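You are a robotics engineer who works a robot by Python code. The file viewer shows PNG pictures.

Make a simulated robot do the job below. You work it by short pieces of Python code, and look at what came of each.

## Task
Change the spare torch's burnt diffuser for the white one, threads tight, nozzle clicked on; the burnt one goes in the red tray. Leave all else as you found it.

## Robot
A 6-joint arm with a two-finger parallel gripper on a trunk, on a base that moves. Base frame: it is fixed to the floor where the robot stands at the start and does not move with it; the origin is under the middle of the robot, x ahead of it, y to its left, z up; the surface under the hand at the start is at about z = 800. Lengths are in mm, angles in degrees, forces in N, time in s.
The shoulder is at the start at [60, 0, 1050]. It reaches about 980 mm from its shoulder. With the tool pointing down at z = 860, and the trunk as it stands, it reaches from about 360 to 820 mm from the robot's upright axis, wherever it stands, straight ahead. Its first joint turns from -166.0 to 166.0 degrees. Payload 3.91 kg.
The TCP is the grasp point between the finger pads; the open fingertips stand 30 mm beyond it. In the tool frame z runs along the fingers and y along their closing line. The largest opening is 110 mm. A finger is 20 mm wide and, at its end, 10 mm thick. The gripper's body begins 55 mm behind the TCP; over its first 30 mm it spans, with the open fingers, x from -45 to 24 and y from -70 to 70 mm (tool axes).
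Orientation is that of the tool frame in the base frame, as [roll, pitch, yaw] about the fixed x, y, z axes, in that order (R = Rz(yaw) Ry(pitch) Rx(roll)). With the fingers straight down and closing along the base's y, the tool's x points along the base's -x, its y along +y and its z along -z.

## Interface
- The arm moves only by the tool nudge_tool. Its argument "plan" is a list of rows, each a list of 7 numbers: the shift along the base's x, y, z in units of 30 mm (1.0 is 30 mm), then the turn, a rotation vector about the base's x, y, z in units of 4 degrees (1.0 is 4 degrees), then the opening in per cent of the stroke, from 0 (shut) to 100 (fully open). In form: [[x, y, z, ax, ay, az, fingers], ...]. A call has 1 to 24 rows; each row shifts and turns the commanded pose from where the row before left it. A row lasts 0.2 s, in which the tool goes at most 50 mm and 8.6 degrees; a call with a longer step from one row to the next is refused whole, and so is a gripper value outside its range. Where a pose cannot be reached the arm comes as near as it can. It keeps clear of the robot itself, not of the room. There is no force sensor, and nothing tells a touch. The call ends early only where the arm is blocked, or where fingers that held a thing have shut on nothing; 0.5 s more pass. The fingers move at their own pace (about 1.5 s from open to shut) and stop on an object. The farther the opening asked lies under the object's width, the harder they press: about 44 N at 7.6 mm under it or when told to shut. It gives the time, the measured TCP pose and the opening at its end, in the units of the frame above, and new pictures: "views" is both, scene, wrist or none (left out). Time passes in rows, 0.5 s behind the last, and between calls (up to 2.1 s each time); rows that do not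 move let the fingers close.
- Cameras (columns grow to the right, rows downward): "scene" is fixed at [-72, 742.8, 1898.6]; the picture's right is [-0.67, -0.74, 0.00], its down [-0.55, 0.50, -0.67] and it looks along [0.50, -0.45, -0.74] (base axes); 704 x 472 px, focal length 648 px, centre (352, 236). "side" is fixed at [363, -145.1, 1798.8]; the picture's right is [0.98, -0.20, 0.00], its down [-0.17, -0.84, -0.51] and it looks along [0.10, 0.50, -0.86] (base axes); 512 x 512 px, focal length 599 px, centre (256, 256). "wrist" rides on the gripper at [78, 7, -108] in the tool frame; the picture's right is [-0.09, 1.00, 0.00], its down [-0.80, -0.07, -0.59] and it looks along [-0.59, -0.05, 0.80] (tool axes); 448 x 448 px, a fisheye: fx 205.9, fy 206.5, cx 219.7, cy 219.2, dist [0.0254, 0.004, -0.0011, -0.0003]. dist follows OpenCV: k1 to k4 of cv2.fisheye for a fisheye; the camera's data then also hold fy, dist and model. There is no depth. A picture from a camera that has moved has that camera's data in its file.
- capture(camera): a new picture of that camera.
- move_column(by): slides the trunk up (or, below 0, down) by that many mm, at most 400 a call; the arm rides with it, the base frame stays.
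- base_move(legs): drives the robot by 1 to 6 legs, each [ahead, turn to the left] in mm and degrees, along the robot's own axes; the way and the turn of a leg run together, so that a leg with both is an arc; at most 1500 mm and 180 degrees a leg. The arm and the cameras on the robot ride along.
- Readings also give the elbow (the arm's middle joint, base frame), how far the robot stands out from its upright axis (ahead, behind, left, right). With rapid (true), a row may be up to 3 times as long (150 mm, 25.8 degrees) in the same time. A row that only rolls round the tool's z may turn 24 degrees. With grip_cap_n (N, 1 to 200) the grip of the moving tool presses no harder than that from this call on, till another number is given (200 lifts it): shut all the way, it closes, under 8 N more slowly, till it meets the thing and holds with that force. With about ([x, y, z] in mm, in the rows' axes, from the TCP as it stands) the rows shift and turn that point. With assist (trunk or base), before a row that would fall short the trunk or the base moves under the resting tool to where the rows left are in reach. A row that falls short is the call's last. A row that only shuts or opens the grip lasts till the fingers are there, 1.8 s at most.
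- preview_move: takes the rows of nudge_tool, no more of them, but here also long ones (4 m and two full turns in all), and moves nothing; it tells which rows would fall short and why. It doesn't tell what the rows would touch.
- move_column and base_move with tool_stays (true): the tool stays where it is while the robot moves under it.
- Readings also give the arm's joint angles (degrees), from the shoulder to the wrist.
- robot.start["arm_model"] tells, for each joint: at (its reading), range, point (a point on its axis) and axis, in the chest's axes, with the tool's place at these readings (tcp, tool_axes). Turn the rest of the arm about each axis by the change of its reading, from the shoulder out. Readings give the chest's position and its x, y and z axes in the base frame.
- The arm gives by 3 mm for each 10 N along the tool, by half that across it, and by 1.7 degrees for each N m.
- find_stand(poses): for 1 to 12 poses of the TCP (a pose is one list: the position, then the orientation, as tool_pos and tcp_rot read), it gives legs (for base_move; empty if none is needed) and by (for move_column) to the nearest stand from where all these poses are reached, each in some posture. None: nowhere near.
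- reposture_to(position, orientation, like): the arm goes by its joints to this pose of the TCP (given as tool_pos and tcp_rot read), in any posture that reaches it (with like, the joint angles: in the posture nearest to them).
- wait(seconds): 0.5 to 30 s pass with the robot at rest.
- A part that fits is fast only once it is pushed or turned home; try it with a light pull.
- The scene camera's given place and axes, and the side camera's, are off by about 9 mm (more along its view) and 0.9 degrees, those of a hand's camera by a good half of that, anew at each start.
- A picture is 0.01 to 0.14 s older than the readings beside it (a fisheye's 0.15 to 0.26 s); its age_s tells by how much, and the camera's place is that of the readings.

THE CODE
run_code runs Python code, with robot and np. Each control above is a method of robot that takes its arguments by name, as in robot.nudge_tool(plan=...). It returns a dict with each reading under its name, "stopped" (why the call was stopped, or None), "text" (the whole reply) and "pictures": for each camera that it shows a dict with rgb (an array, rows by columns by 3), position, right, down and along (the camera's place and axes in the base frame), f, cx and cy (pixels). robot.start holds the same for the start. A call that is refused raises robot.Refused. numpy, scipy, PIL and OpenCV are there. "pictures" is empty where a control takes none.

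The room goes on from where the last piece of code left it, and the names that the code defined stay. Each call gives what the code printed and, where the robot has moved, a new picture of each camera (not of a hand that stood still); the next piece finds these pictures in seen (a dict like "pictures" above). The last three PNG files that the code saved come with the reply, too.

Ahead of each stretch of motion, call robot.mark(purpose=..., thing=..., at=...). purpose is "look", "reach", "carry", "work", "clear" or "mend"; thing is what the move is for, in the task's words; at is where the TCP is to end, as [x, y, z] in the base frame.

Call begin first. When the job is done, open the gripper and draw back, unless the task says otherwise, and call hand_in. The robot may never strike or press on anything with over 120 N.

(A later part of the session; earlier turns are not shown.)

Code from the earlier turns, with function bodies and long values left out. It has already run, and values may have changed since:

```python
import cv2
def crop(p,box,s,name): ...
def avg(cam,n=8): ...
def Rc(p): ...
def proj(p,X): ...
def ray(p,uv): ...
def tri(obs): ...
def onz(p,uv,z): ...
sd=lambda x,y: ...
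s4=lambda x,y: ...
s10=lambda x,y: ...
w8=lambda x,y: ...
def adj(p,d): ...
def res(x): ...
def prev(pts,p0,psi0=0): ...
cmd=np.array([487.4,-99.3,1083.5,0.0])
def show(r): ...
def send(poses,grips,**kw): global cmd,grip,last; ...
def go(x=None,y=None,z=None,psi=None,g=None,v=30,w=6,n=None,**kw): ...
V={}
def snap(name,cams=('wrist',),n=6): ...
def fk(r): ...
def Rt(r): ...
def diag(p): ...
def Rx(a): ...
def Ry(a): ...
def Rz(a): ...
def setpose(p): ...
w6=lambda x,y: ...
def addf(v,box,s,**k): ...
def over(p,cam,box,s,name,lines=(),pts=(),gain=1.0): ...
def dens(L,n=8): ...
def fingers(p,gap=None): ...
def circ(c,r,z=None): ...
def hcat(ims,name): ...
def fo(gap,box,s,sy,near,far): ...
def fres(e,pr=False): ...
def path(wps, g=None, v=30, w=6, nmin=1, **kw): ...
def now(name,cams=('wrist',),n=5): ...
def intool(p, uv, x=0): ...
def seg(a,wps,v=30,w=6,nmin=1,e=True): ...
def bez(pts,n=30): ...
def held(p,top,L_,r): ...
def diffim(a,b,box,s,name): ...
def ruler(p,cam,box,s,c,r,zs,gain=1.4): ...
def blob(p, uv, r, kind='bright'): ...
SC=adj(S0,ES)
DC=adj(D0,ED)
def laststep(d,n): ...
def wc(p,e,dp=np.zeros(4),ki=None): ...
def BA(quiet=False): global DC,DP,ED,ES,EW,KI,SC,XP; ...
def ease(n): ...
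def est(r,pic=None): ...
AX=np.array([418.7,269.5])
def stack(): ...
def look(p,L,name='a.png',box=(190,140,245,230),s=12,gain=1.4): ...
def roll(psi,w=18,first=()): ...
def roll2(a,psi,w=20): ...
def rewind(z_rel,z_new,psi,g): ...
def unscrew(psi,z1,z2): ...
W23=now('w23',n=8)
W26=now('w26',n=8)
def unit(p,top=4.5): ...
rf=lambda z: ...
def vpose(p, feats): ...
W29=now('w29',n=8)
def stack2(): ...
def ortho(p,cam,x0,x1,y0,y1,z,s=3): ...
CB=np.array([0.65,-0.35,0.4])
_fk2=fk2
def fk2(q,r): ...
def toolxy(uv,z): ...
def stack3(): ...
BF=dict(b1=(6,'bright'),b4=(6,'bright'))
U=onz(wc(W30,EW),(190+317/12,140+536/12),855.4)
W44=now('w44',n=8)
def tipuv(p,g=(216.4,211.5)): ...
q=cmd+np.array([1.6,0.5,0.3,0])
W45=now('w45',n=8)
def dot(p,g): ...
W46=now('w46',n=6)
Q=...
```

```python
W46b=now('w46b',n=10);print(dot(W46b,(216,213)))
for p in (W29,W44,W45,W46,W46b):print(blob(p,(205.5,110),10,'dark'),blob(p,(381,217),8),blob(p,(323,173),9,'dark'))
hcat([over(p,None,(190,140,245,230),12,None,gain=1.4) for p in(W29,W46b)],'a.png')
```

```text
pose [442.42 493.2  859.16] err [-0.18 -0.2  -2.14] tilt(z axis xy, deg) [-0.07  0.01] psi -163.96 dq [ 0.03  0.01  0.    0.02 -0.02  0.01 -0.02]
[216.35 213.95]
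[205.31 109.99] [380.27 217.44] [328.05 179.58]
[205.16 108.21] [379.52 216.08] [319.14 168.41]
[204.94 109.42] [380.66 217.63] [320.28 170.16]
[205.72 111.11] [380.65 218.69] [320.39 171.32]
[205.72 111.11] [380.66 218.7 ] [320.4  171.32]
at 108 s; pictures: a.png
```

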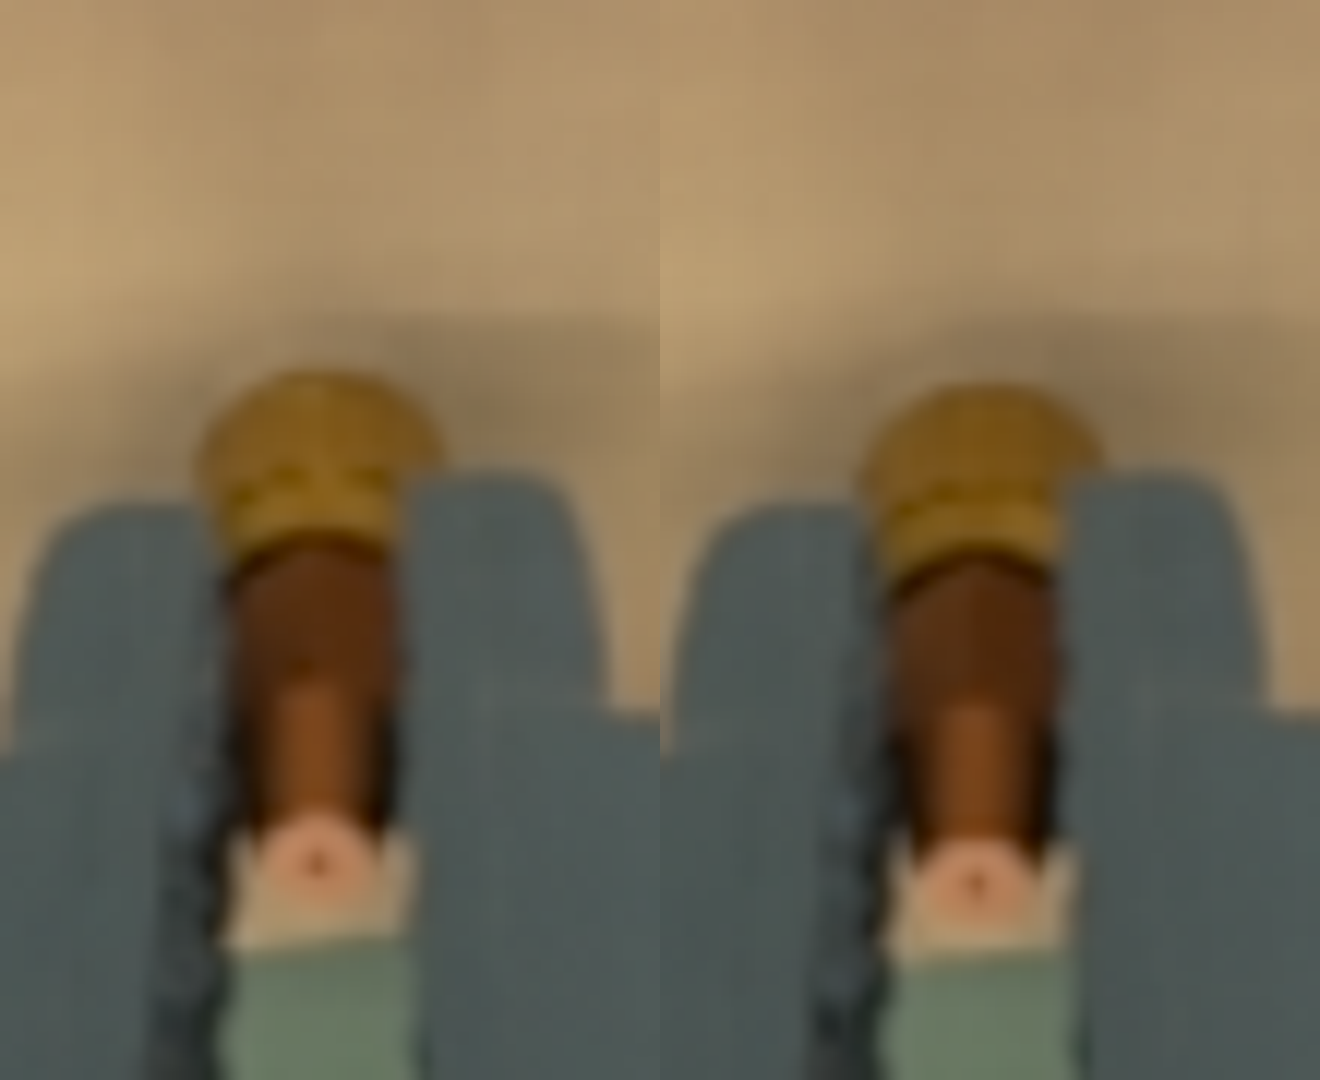

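```python
OFF=-1.15
def onax(z,psi,off=None,b=(0,0)):
    off=OFF if off is None else off;a=np.radians(psi+180)
    return np.array([AX[0]-off*np.cos(a)+b[0],AX[1]-off*np.sin(a)+b[1],z,psi])
robot.mark(purpose='carry',thing='contact tip with its holder',at=list(onax(1018,196)[:3]))
Q=[np.array([442.0,493.1,z,196]) for z in (865,871,880,893)]
H=onax(1025,196,b=(-0.3,-0.3))
Q+=seg(Q[-1],bez([Q[-1],[442,493,1020,196],H+[0,0,75,0],H+[0,0,5,0]]),v=22);Q+=[H]*3
send(Q,[0]*len(Q))
W47=now('w47',('wrist','scene','side'),n=8);print(dot(W47,(216,213)));vpose(W47,BF)
hcat([over(p,None,(190,140,245,230),12,None,gain=1.4) for p in(W26,W47)],'a.png')
hcat([over(V['w47_scene'],SC,(345,275,375,322),20,None,gain=1.3),over(V['w47_side'],DC,(220,283,250,330),20,None,gain=1.3)],'b.png')
```

```text
cmd [ 419.51  269.52 1025.    196.  ] | pos [420.3, 269.7, 1023.8] d [ 0.79  0.18 -1.2 ] rot [179.9, 0.0, 16.1] gap 10.1 j [-36.7, 14.3, 0.0, 113.7, 0.0, 52.1, -159.4] chest [-1.0, 0.3, 1048.9] stop None t 112.9
pose [ 420.8   269.03 1024.73] err [ 1.29 -0.49 -0.27] tilt(z axis xy, deg) [-0.05 -0.03] psi -163.93 dq [ 0.02 -0.    0.   -0.    0.01 -0.03  0.01]
[216.45 213.85]
vis pos [ 420.92  269.61 1024.51] res [ 0.   -0.06 -0.28 -0.09]
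at 113 s; pictures: scene, wrist, side, a.png, b.png
```

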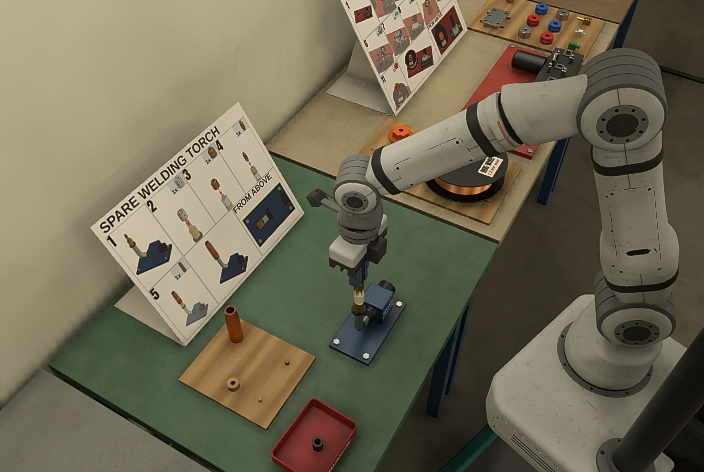

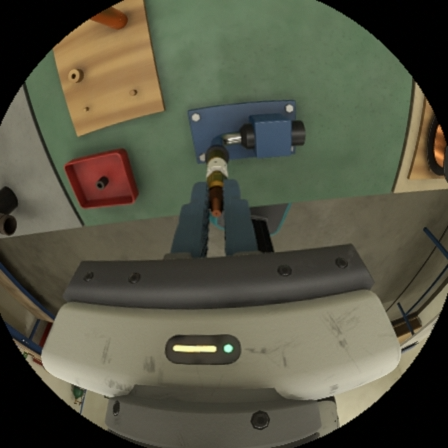

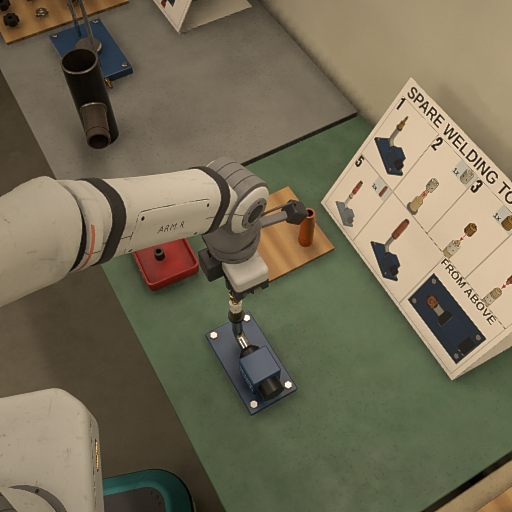

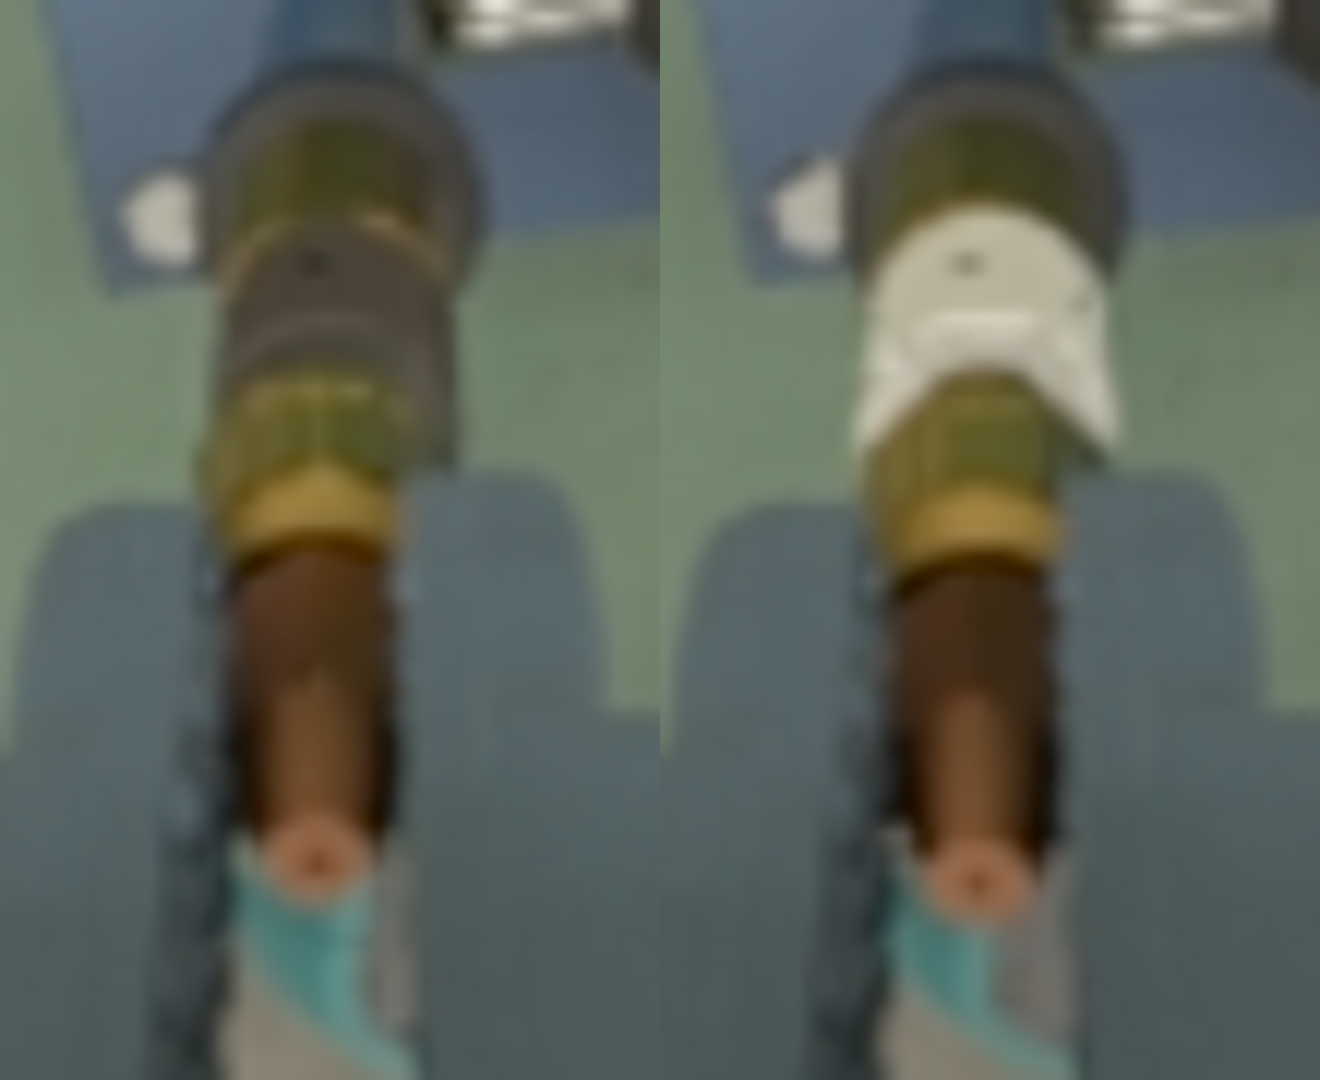

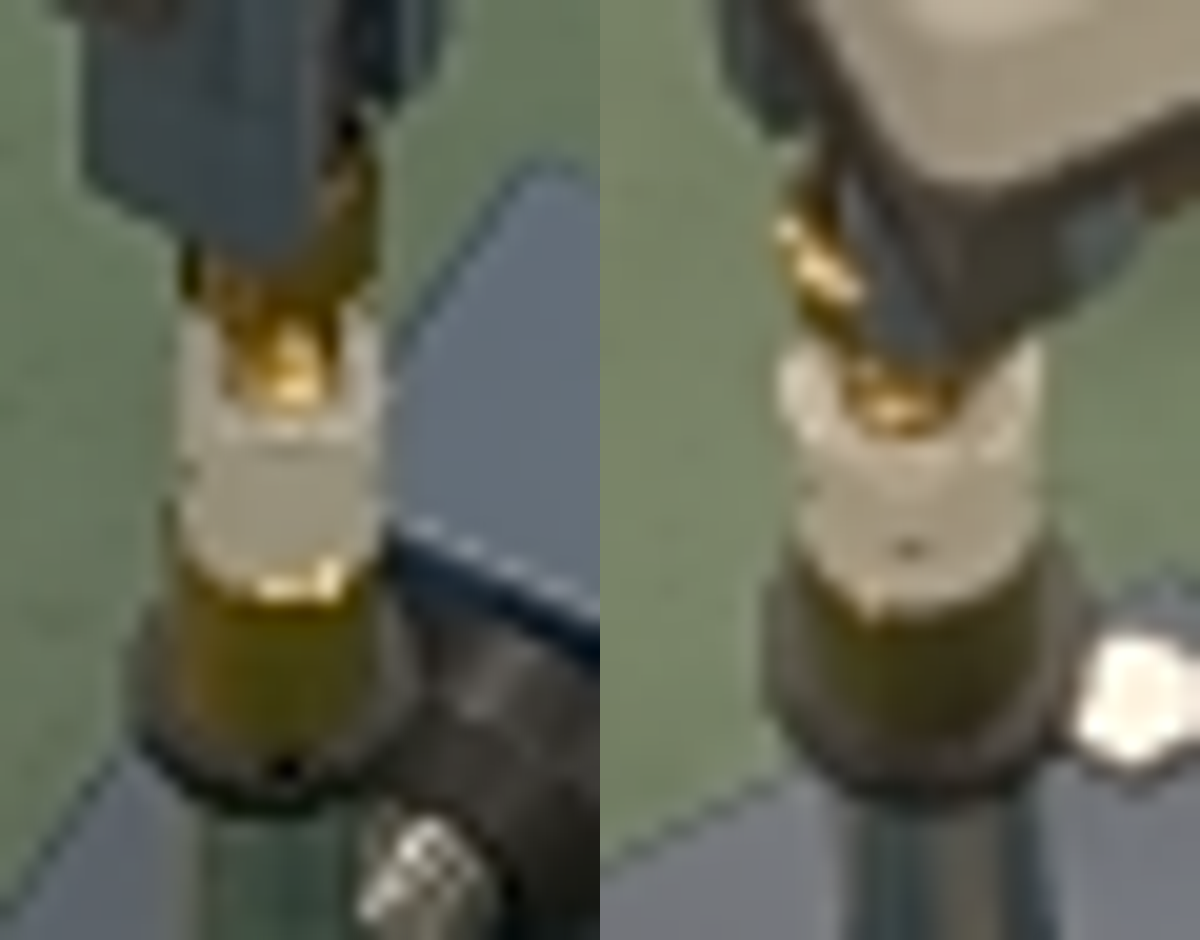

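```python
Q=[np.array([418.6,269.7,z,196]) for z in (1024,1022.5,1021.8,1021.8)]
send(Q,[0]*len(Q))
W48=now('w48',n=8);vp=vpose(W48,BF)
e=(onax(0,196)[:2]-(0.6*vp+0.4*W48['tp'])[:2]);print('e',e)
if np.abs(e).max()<1.2:
    xy=cmd[:2]+0.7*e
    Q=[np.r_[xy,z,196] for z in (1021.3,1020,1018.5,1017,1015.8,1015.8)]
    send(Q,[0]*len(Q))
    W49=now('w49',n=8);vp=vpose(W49,BF);print(dot(W49,(216,213)))
    hcat([over(p,None,(190,140,245,230),12,None,gain=1.4) for p in(W23,W49)],'a.png')
```

```text
cmd [ 418.6  269.7 1021.8  196. ] | pos [419.4, 268.1, 1021.3] d [ 0.8 -1.6 -0.5] rot [179.9, 0.1, 16.1] gap 10.1 j [-36.8, 14.5, 0.0, 114.2, 0.1, 51.4, -159.3] chest [-0.9, 0.4, 1048.9] stop None t 113.8
pose [ 419.32  269.04 1020.4 ] err [ 0.72 -0.66 -1.4 ] tilt(z axis xy, deg) [-0.11 -0.01] psi -163.95 dq [ 0.02 -0.02  0.    0.01 -0.03  0.   -0.01]
vis pos [ 419.38  269.55 1020.25] res [-0.04 -0.04 -0.21 -0.05]
e [0.45 0.47]
cmd [ 418.91  270.03 1015.8   196.  ] | pos [419.5, 269.2, 1016.0] d [ 0.59 -0.83  0.2 ] rot [-180.0, 0.0, 16.1] gap 10.1 j [-36.8, 14.9, 0.0, 114.3, 0.1, 50.8, -159.3] chest [-1.2, 0.2, 1049.0] stop None t 115.1
pose [ 419.72  269.64 1016.67] err [ 0.81 -0.39  0.87] tilt(z axis xy, deg) [-0.06  0.04] psi -163.94 dq [ 0.    0.01  0.    0.03 -0.02  0.   -0.02]
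vis pos [ 419.92  270.05 1016.51] res [-0.01 -0.04 -0.17 -0.11]
[216.45 213.75]
at 115 s; pictures: scene, wrist, side, a.png
```

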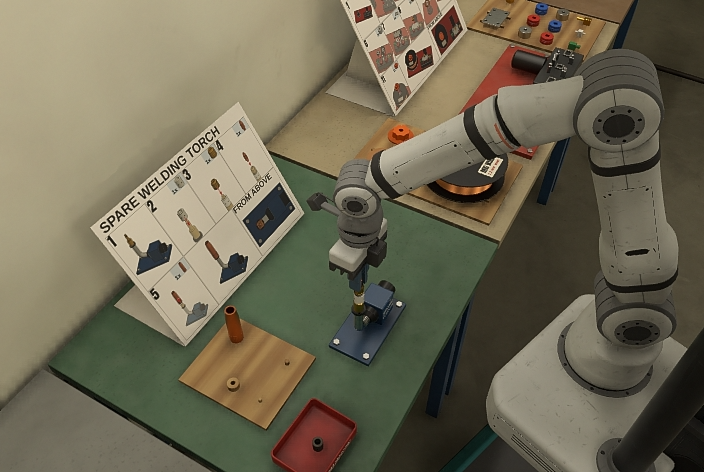

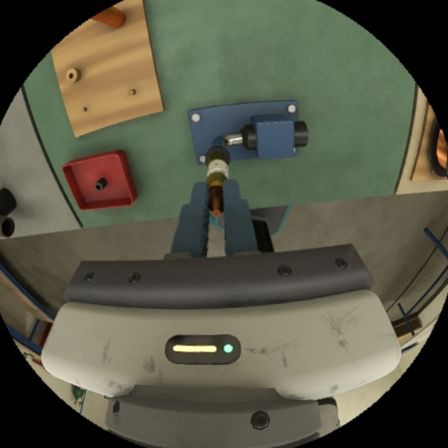

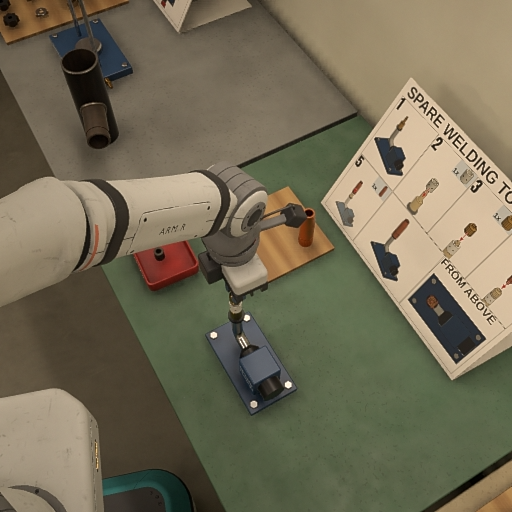

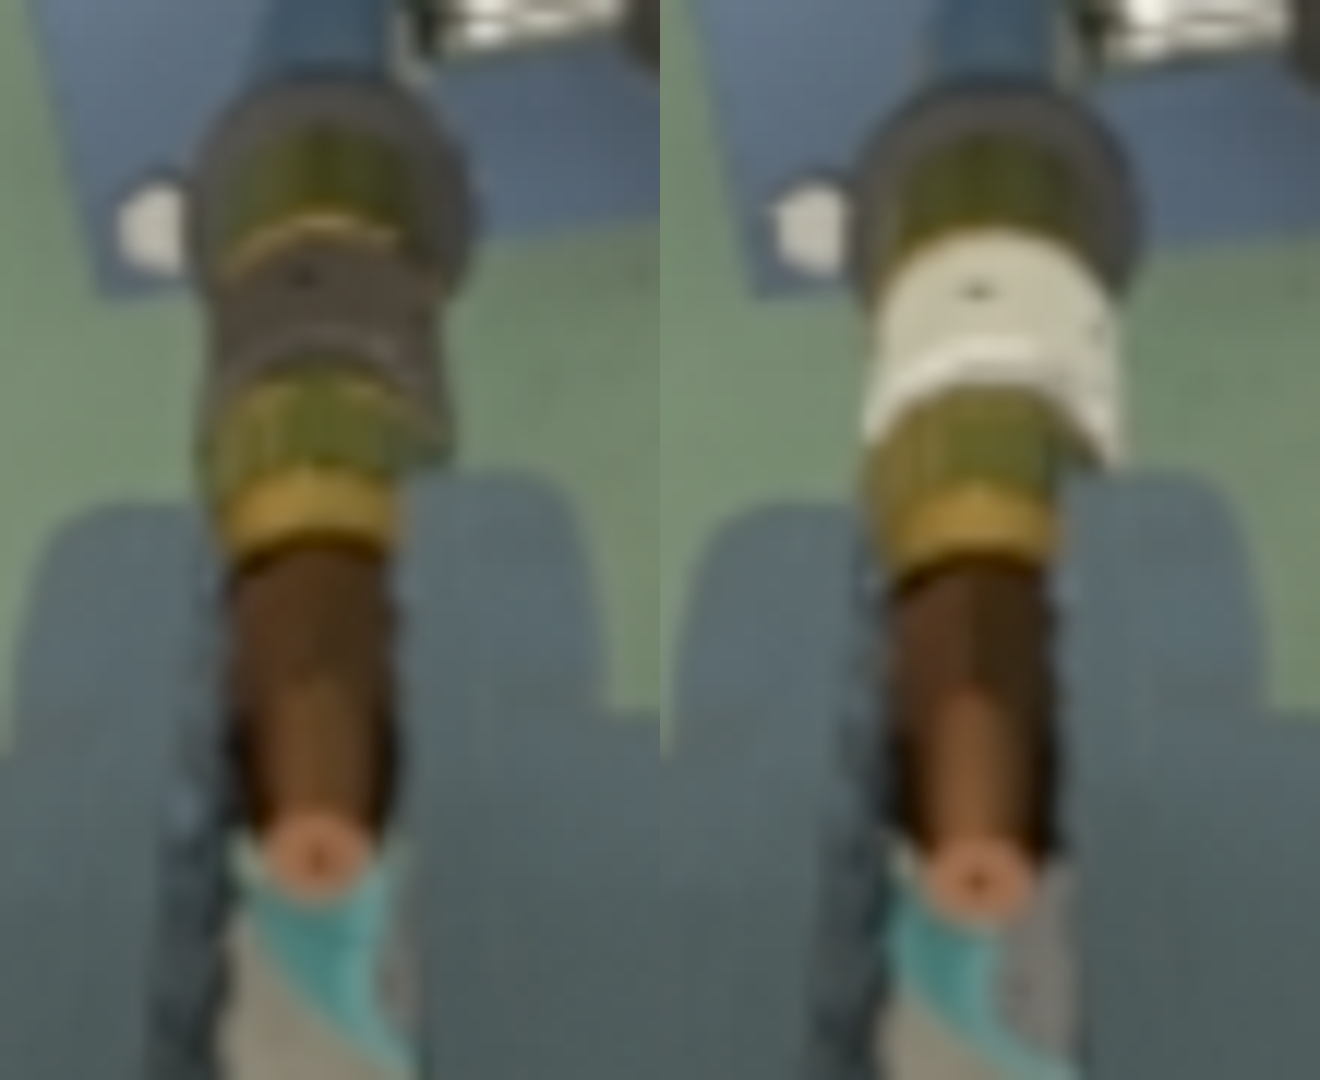

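```python
robot.mark(purpose='work',thing='contact tip with its holder',at=[AX[0],AX[1],1012])
ps=np.linspace(196,16,23)[1:]
Q=[onax(1014.8-(196-a)/240,a,b=np.array([-0.9,0.2])*max(0,(a-76)/120)) for a in ps]
send(Q,[0]*len(Q))
W50=now('w50',n=4);print(dot(W50,(216,213)))
ps=np.linspace(16,-128,19)[1:]
Q=[onax(1014.8-(196-a)/240,a) for a in ps]
send(Q,[0]*len(Q))
W51=now('w51',n=4);print(dot(W51,(216,213)))
Q=[onax(z,-128) for z in (1016,1018.3,1018.3)]
send(Q,[0]*3)
W52=now('w52',n=6);print(dot(W52,(216,213)))
hcat([over(p,None,(195,140,240,230),10,None,gain=1.4) for p in(W50,W51,W52)],'a.png')
```

```text
cmd [ 417.59  269.18 1014.05   16.  ] | pos [417.9, 268.0, 1017.2] d [ 0.31 -1.18  3.15] rot [179.9, 0.0, -163.5] gap 10.1 j [-36.9, 14.6, 0.0, 114.8, 0.2, 50.5, 20.3] chest [-1.4, 0.4, 1048.9] stop None t 120.0
pose [ 417.19  269.12 1016.46] err [-0.4  -0.06  2.41] tilt(z axis xy, deg) [-0.01  0.14] psi 16.48 dq [ 0.03 -0.    0.    0.01 -0.02  0.03 -0.03]
[216.75 214.95]
cmd [ 419.41  270.41 1013.45 -128.  ] | pos [419.7, 269.9, 1015.2] d [ 0.29 -0.51  1.75] rot [-179.8, 0.1, 52.1] gap 10.1 j [-36.8, 15.0, 0.0, 114.3, 0.2, 50.7, 164.5] chest [-1.2, 0.5, 1048.8] stop None t 124.0
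pose [ 419.81  270.2  1015.55] err [ 0.41 -0.2   2.1 ] tilt(z axis xy, deg) [-0.14  0.08] psi -127.85 dq [ 0.03  0.02 -0.    0.03  0.01  0.02 -0.01]
[216.45 214.05]
cmd [ 419.41  270.41 1018.3  -128.  ] | pos [419.8, 269.9, 1015.2] d [ 0.39 -0.51 -3.1 ] rot [-179.7, 0.2, 52.1] gap 10.1 j [-36.7, 14.9, 0.0, 114.3, 0.3, 50.8, 164.5] chest [0.4, 0.1, 1049.5] stop None t 124.6
pose [ 420.89  269.44 1016.36] err [ 1.48 -0.97 -1.94] tilt(z axis xy, deg) [-0.25  0.06] psi -127.92 dq [-0.05  0.03  0.    0.07 -0.    0.03 -0.02]
[216.45 214.05]
at 125 s; pictures: scene, wrist, side, a.png
```

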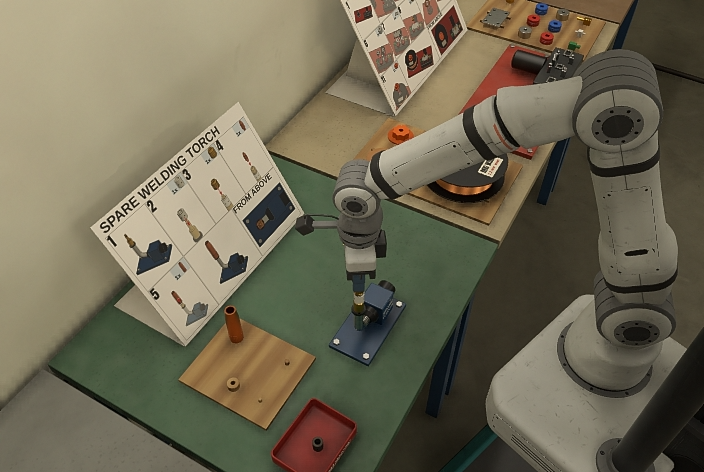

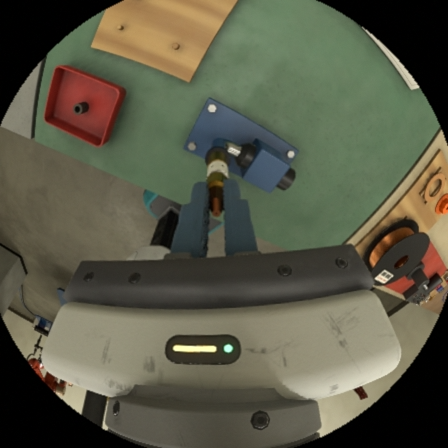

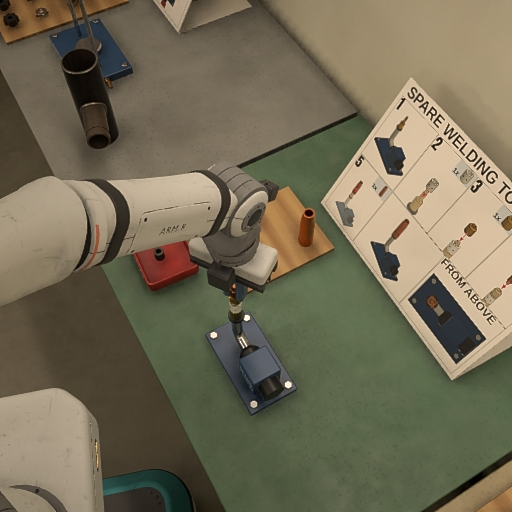

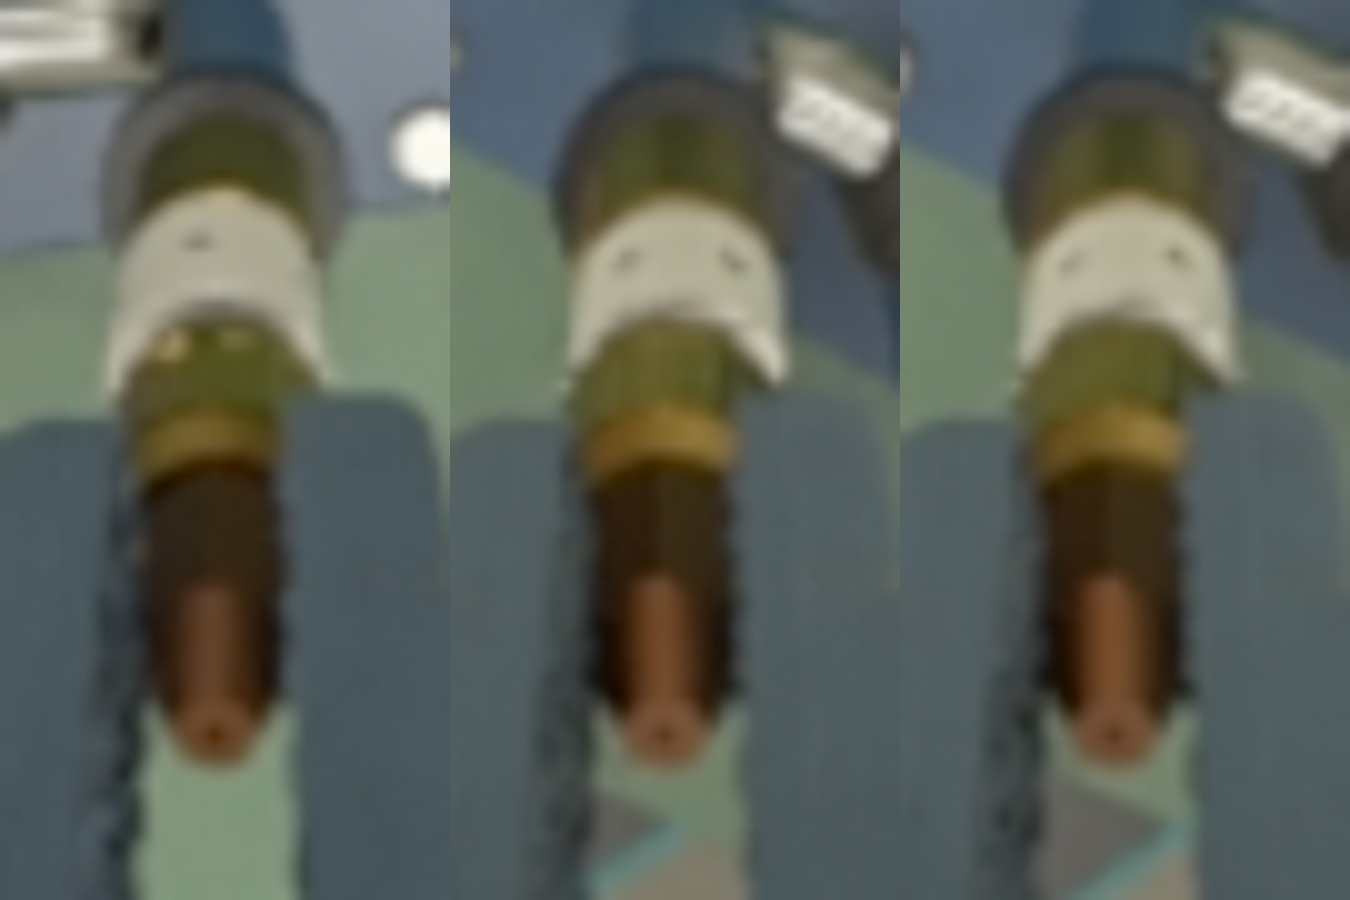

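```python
def fk2(q,r):
    p,R,e=_fk2(q,r);b=np.zeros(3) if r['clock']<73 else CB if r['clock']<124.3 else CB2
    return p+b,R,e+b
CB2=np.zeros(3)
def rewind2(first,z_new,psi,g=17):
    Q=[first]*2;G=[0,g]
    a=np.r_[AX,z_new,cmd[3]+8];R_=[a]+roll2(a,psi,23.5)
    Q+=R_+[R_[-1]];G+=[g]*len(R_)+[0]
    return send(Q,G)
def screw(psi,z0):
    dz=(psi-cmd[3])/240
    Q=[np.r_[AX,z0+dz*0.6,cmd[3]-8]];Q+=roll2(Q[-1],psi+8,21);Q+=[np.r_[AX,z0+dz,psi]]
    return send(Q,[0]*len(Q))
rewind2(onax(1016,-128),1016.8,172)
CB2=np.array([-0.25,0.1,1049.3])-last['chest position'];print(CB2)
W53=now('w53',n=4);print(dot(W53,(216,212)))
screw(-128,1016.8)
W54=now('w54',n=4);print(dot(W54,(216,212)))
if abs(last['finger_gap']-10.15)<0.3:
    rewind2(cmd.copy(),1015.5,172)
    W55=now('w55',n=4);print(dot(W55,(216,212)))
    screw(-128,1015.5)
    W56=now('w56',n=6);print(dot(W56,(216,212)))
    look(W56,stack())
```

```text
cmd [ 418.7  269.5 1016.8  172. ] | pos [419.9, 270.7, 1017.2] d [1.2 1.2 0.4] rot [179.9, -0.1, -8.2] gap 10.1 j [-36.9, 14.7, 0.0, 114.4, -0.3, 50.9, -134.8] chest [-0.6, -0.5, 1048.9] stop None t 128.9
[0.35 0.6  0.4 ]
pose [ 419.64  269.18 1017.63] err [ 0.94 -0.32  0.83] tilt(z axis xy, deg) [ 0.13 -0.18] psi 171.86 dq [ 0.01  0.   -0.   -0.    0.01  0.    0.01]
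[216.55 211.45]
cmd [ 418.7   269.5  1015.55 -128.  ] | pos [419.7, 269.3, 1016.8] d [ 1.   -0.2   1.25] rot [180.0, 0.0, 52.1] gap 10.1 j [-36.9, 14.7, 0.0, 114.5, 0.1, 50.6, 164.7] chest [-0.5, -0.5, 1048.9] stop None t 133.1
pose [ 419.05  269.84 1016.56] err [0.35 0.34 1.01] tilt(z axis xy, deg) [0.02 0.09] psi -127.86 dq [ 0.02  0.03  0.    0.05 -0.02  0.03 -0.01]
[216.45 212.25]
cmd [ 418.7  269.5 1015.5  172. ] | pos [419.3, 268.2, 1016.0] d [ 0.6 -1.3  0.5] rot [179.9, -0.1, -7.8] gap 10.0 j [-36.9, 14.8, 0.0, 114.4, -0.2, 50.9, -135.2] chest [-0.6, -0.6, 1048.9] stop None t 137.6
pose [ 419.5   269.04 1016.77] err [ 0.8  -0.46  1.27] tilt(z axis xy, deg) [ 0.01 -0.2 ] psi 172.2 dq [ 0.03  0.    0.    0.02 -0.01 -0.01  0.  ]
[216.45 211.45]
cmd [ 418.7   269.5  1014.25 -128.  ] | pos [419.8, 270.5, 1016.1] d [1.1  1.   1.85] rot [-179.8, -0.1, 52.0] gap 10.0 j [-36.8, 14.8, 0.0, 114.5, 0.3, 50.6, 164.5] chest [-0.7, -0.2, 1048.9] stop None t 141.4
pose [ 419.12  270.12 1015.9 ] err [0.42 0.62 1.65] tilt(z axis xy, deg) [-0.12  0.19] psi -127.94 dq [ 0.03  0.03 -0.    0.03  0.02  0.01  0.02]
[216.35 211.85]
at 141 s; pictures: scene, wrist, side, a.png
```

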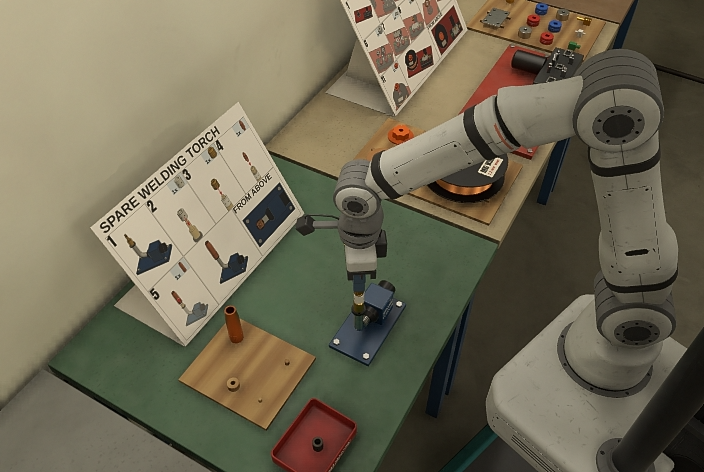

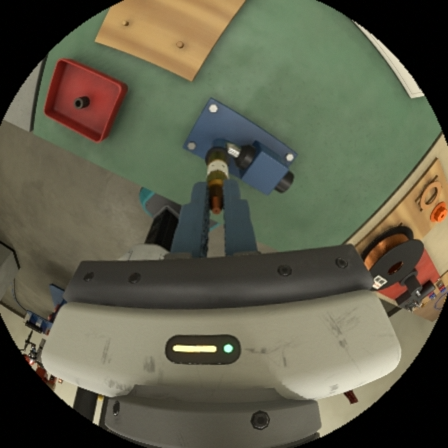

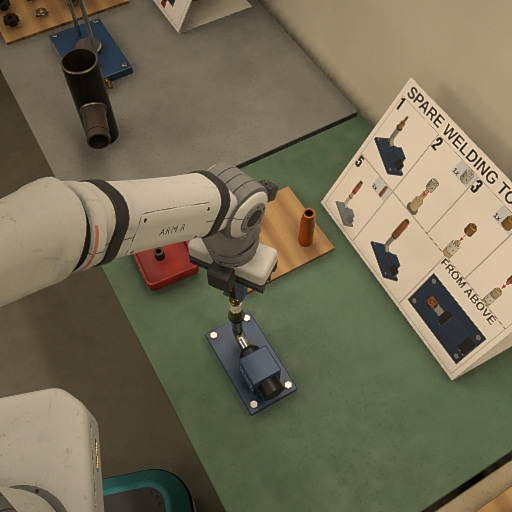

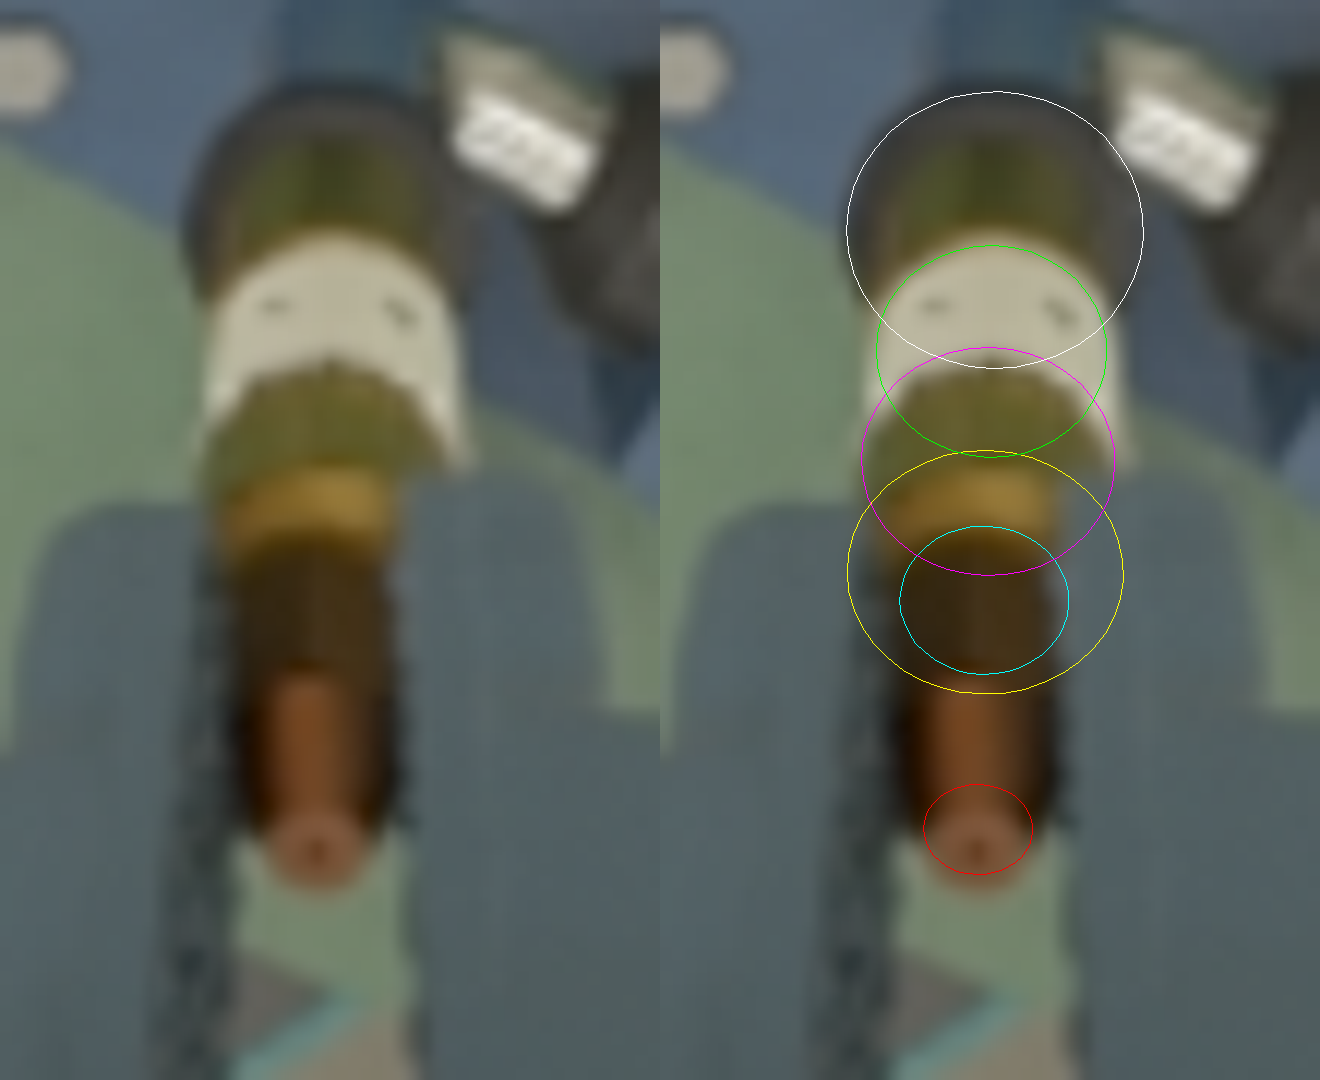

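```python
rewind2(cmd.copy(),1014.2,172)
W57=now('w57',n=4);print(dot(W57,(216,212)))
screw(-128,1014.2)
W58=now('w58',n=6);print(dot(W58,(216,212)))
look(W58,stack())
```

```text
cmd [ 418.7  269.5 1014.2  172. ] | pos [419.4, 269.8, 1016.5] d [0.7 0.3 2.3] rot [-179.8, -0.1, -8.1] gap 10.2 j [-36.8, 14.7, 0.0, 114.7, 0.1, 50.4, -135.1] chest [-0.6, -0.6, 1048.8] stop None t 145.6
pose [ 419.    269.22 1015.99] err [ 0.3  -0.28  1.79] tilt(z axis xy, deg) [0.11 0.17] psi 171.88 dq [-0.02 -0.01  0.    0.01 -0.02  0.01 -0.02]
[216.35 210.85]
cmd [ 418.7   269.5  1012.95 -128.  ] | pos [418.7, 269.6, 1015.1] d [0.   0.1  2.15] rot [-179.8, -0.1, 51.8] gap 10.1 j [-36.7, 14.9, 0.0, 114.7, 0.4, 50.4, 164.6] chest [-0.8, -0.3, 1048.8] stop None t 149.4
pose [ 418.83  269.32 1014.43] err [ 0.13 -0.18  1.48] tilt(z axis xy, deg) [-0.17  0.22] psi -128.13 dq [ 0.01 -0.01 -0.    0.01 -0.02  0.   -0.02]
[216.25 211.55]
at 149 s; pictures: scene, wrist, side, a.png
```

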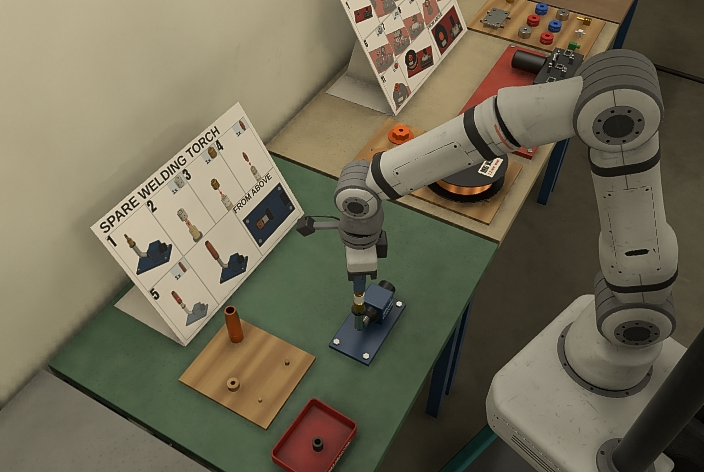

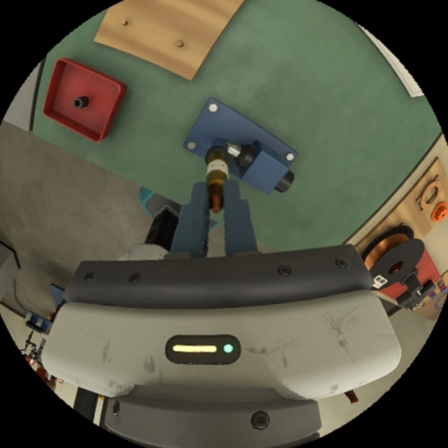

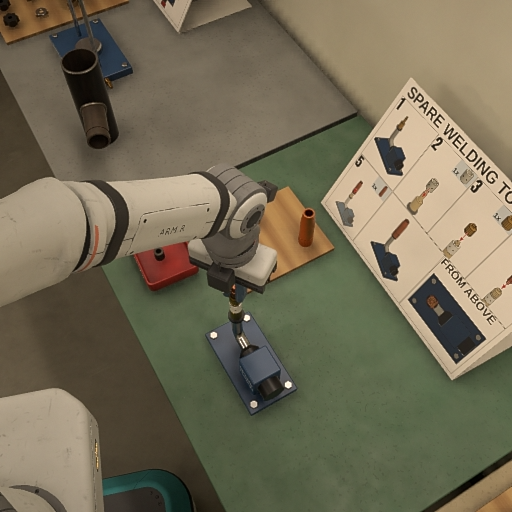

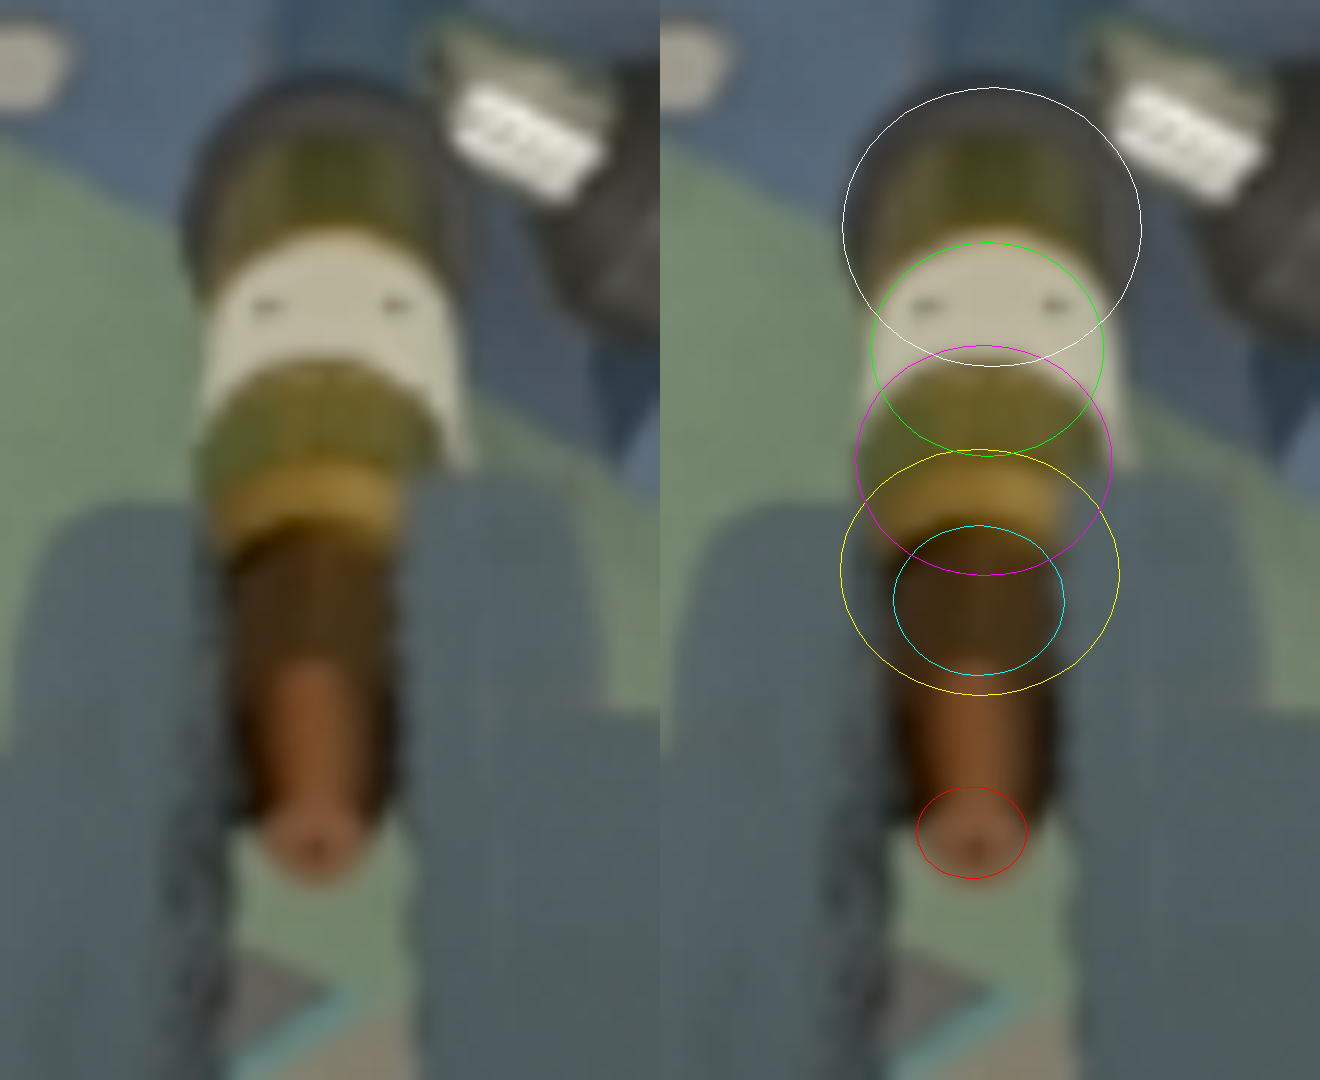

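```python
rewind2(cmd.copy(),1012.8,172)
W59=now('w59',n=4);print(dot(W59,(216,212)));g0=last['finger_gap']
def lag(r): return ((r['tcp_rot'][2]-180-cmd[3])+180)%360-180
screw(72,1012.8)
while cmd[3]>-125 and abs(lag(last))<0.7 and last['finger_gap']<g0+0.25 and not last['stopped']:
    Q=[cmd+np.array([0,0,-8*i/240,-8*i]) for i in range(1,6)]
    send(Q,[0]*5);print('lag',round(lag(last),2))
W60=now('w60',n=8);print(dot(W60,(216,212)))
look(W60,stack())
```

```text
cmd [ 418.7  269.5 1012.8  172. ] | pos [418.5, 269.4, 1015.3] d [-0.2 -0.1  2.5] rot [179.9, -0.1, -7.9] gap 10.1 j [-36.9, 14.9, 0.0, 114.7, -0.2, 50.5, -135.1] chest [-0.6, -0.4, 1048.9] stop None t 154.0
pose [ 418.84  269.14 1014.71] err [ 0.14 -0.36  1.91] tilt(z axis xy, deg) [ 0.03 -0.16] psi 172.11 dq [ 0.   -0.03  0.   -0.01  0.01 -0.    0.01]
[216.35 210.15]
cmd [ 418.7   269.5  1012.38   72.  ] | pos [418.4, 269.2, 1014.9] d [-0.3  -0.3   2.52] rot [179.7, -0.1, -107.9] gap 10.1 j [-36.8, 15.0, 0.0, 114.5, 0.2, 50.6, -35.5] chest [-0.8, 0.6, 1049.1] stop None t 155.8
cmd [ 418.7   269.5  1012.22   32.  ] | pos [418.3, 269.3, 1014.8] d [-0.4  -0.2   2.58] rot [180.0, -0.2, -148.1] gap 10.1 j [-36.8, 15.0, 0.0, 114.6, 0.2, 50.5, 4.7] chest [-0.7, 0.6, 1049.1] stop None t 157.1
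lag -0.1
cmd [ 418.7   269.5  1012.05   -8.  ] | pos [418.2, 269.3, 1014.6] d [-0.5  -0.2   2.55] rot [179.9, -0.1, 171.9] gap 10.1 j [-36.8, 14.9, 0.0, 114.8, 0.3, 50.3, 44.7] chest [-0.5, 0.8, 1049.1] stop None t 158.4
lag -0.1
cmd [ 418.7   269.5  1011.88  -48.  ] | pos [419.5, 269.0, 1014.2] d [ 0.8  -0.5   2.32] rot [179.8, -0.1, 132.0] gap 10.1 j [-36.8, 14.9, 0.0, 114.8, 0.2, 50.2, 84.7] chest [-0.6, 0.8, 1049.1] stop None t 159.7
lag 0.0
cmd [ 418.7   269.5  1011.72  -88.  ] | pos [418.1, 268.3, 1013.0] d [-0.6  -1.2   1.28] rot [179.9, -0.2, 92.5] gap 10.2 j [-36.7, 14.9, 0.0, 114.9, 0.2, 50.2, 124.2] chest [-0.4, 0.6, 1049.1] stop None t 161.0
lag 0.5
cmd [ 418.7   269.5  1011.55 -128.  ] | pos [418.1, 269.6, 1013.0] d [-0.6   0.1   1.45] rot [-179.8, 0.1, 52.2] gap 10.1 j [-36.8, 15.1, 0.0, 114.6, 0.1, 50.3, 164.6] chest [-0.6, 0.8, 1049.1] stop None t 162.4
lag 0.2
pose [ 419.49  270.54 1013.41] err [0.79 1.04 1.86] tilt(z axis xy, deg) [-0.1  0. ] psi -127.9 dq [ 0.03 -0.   -0.    0.07  0.01  0.02 -0.  ]
[216.45 212.05]
at 162 s; pictures: scene, wrist, side, a.png
```

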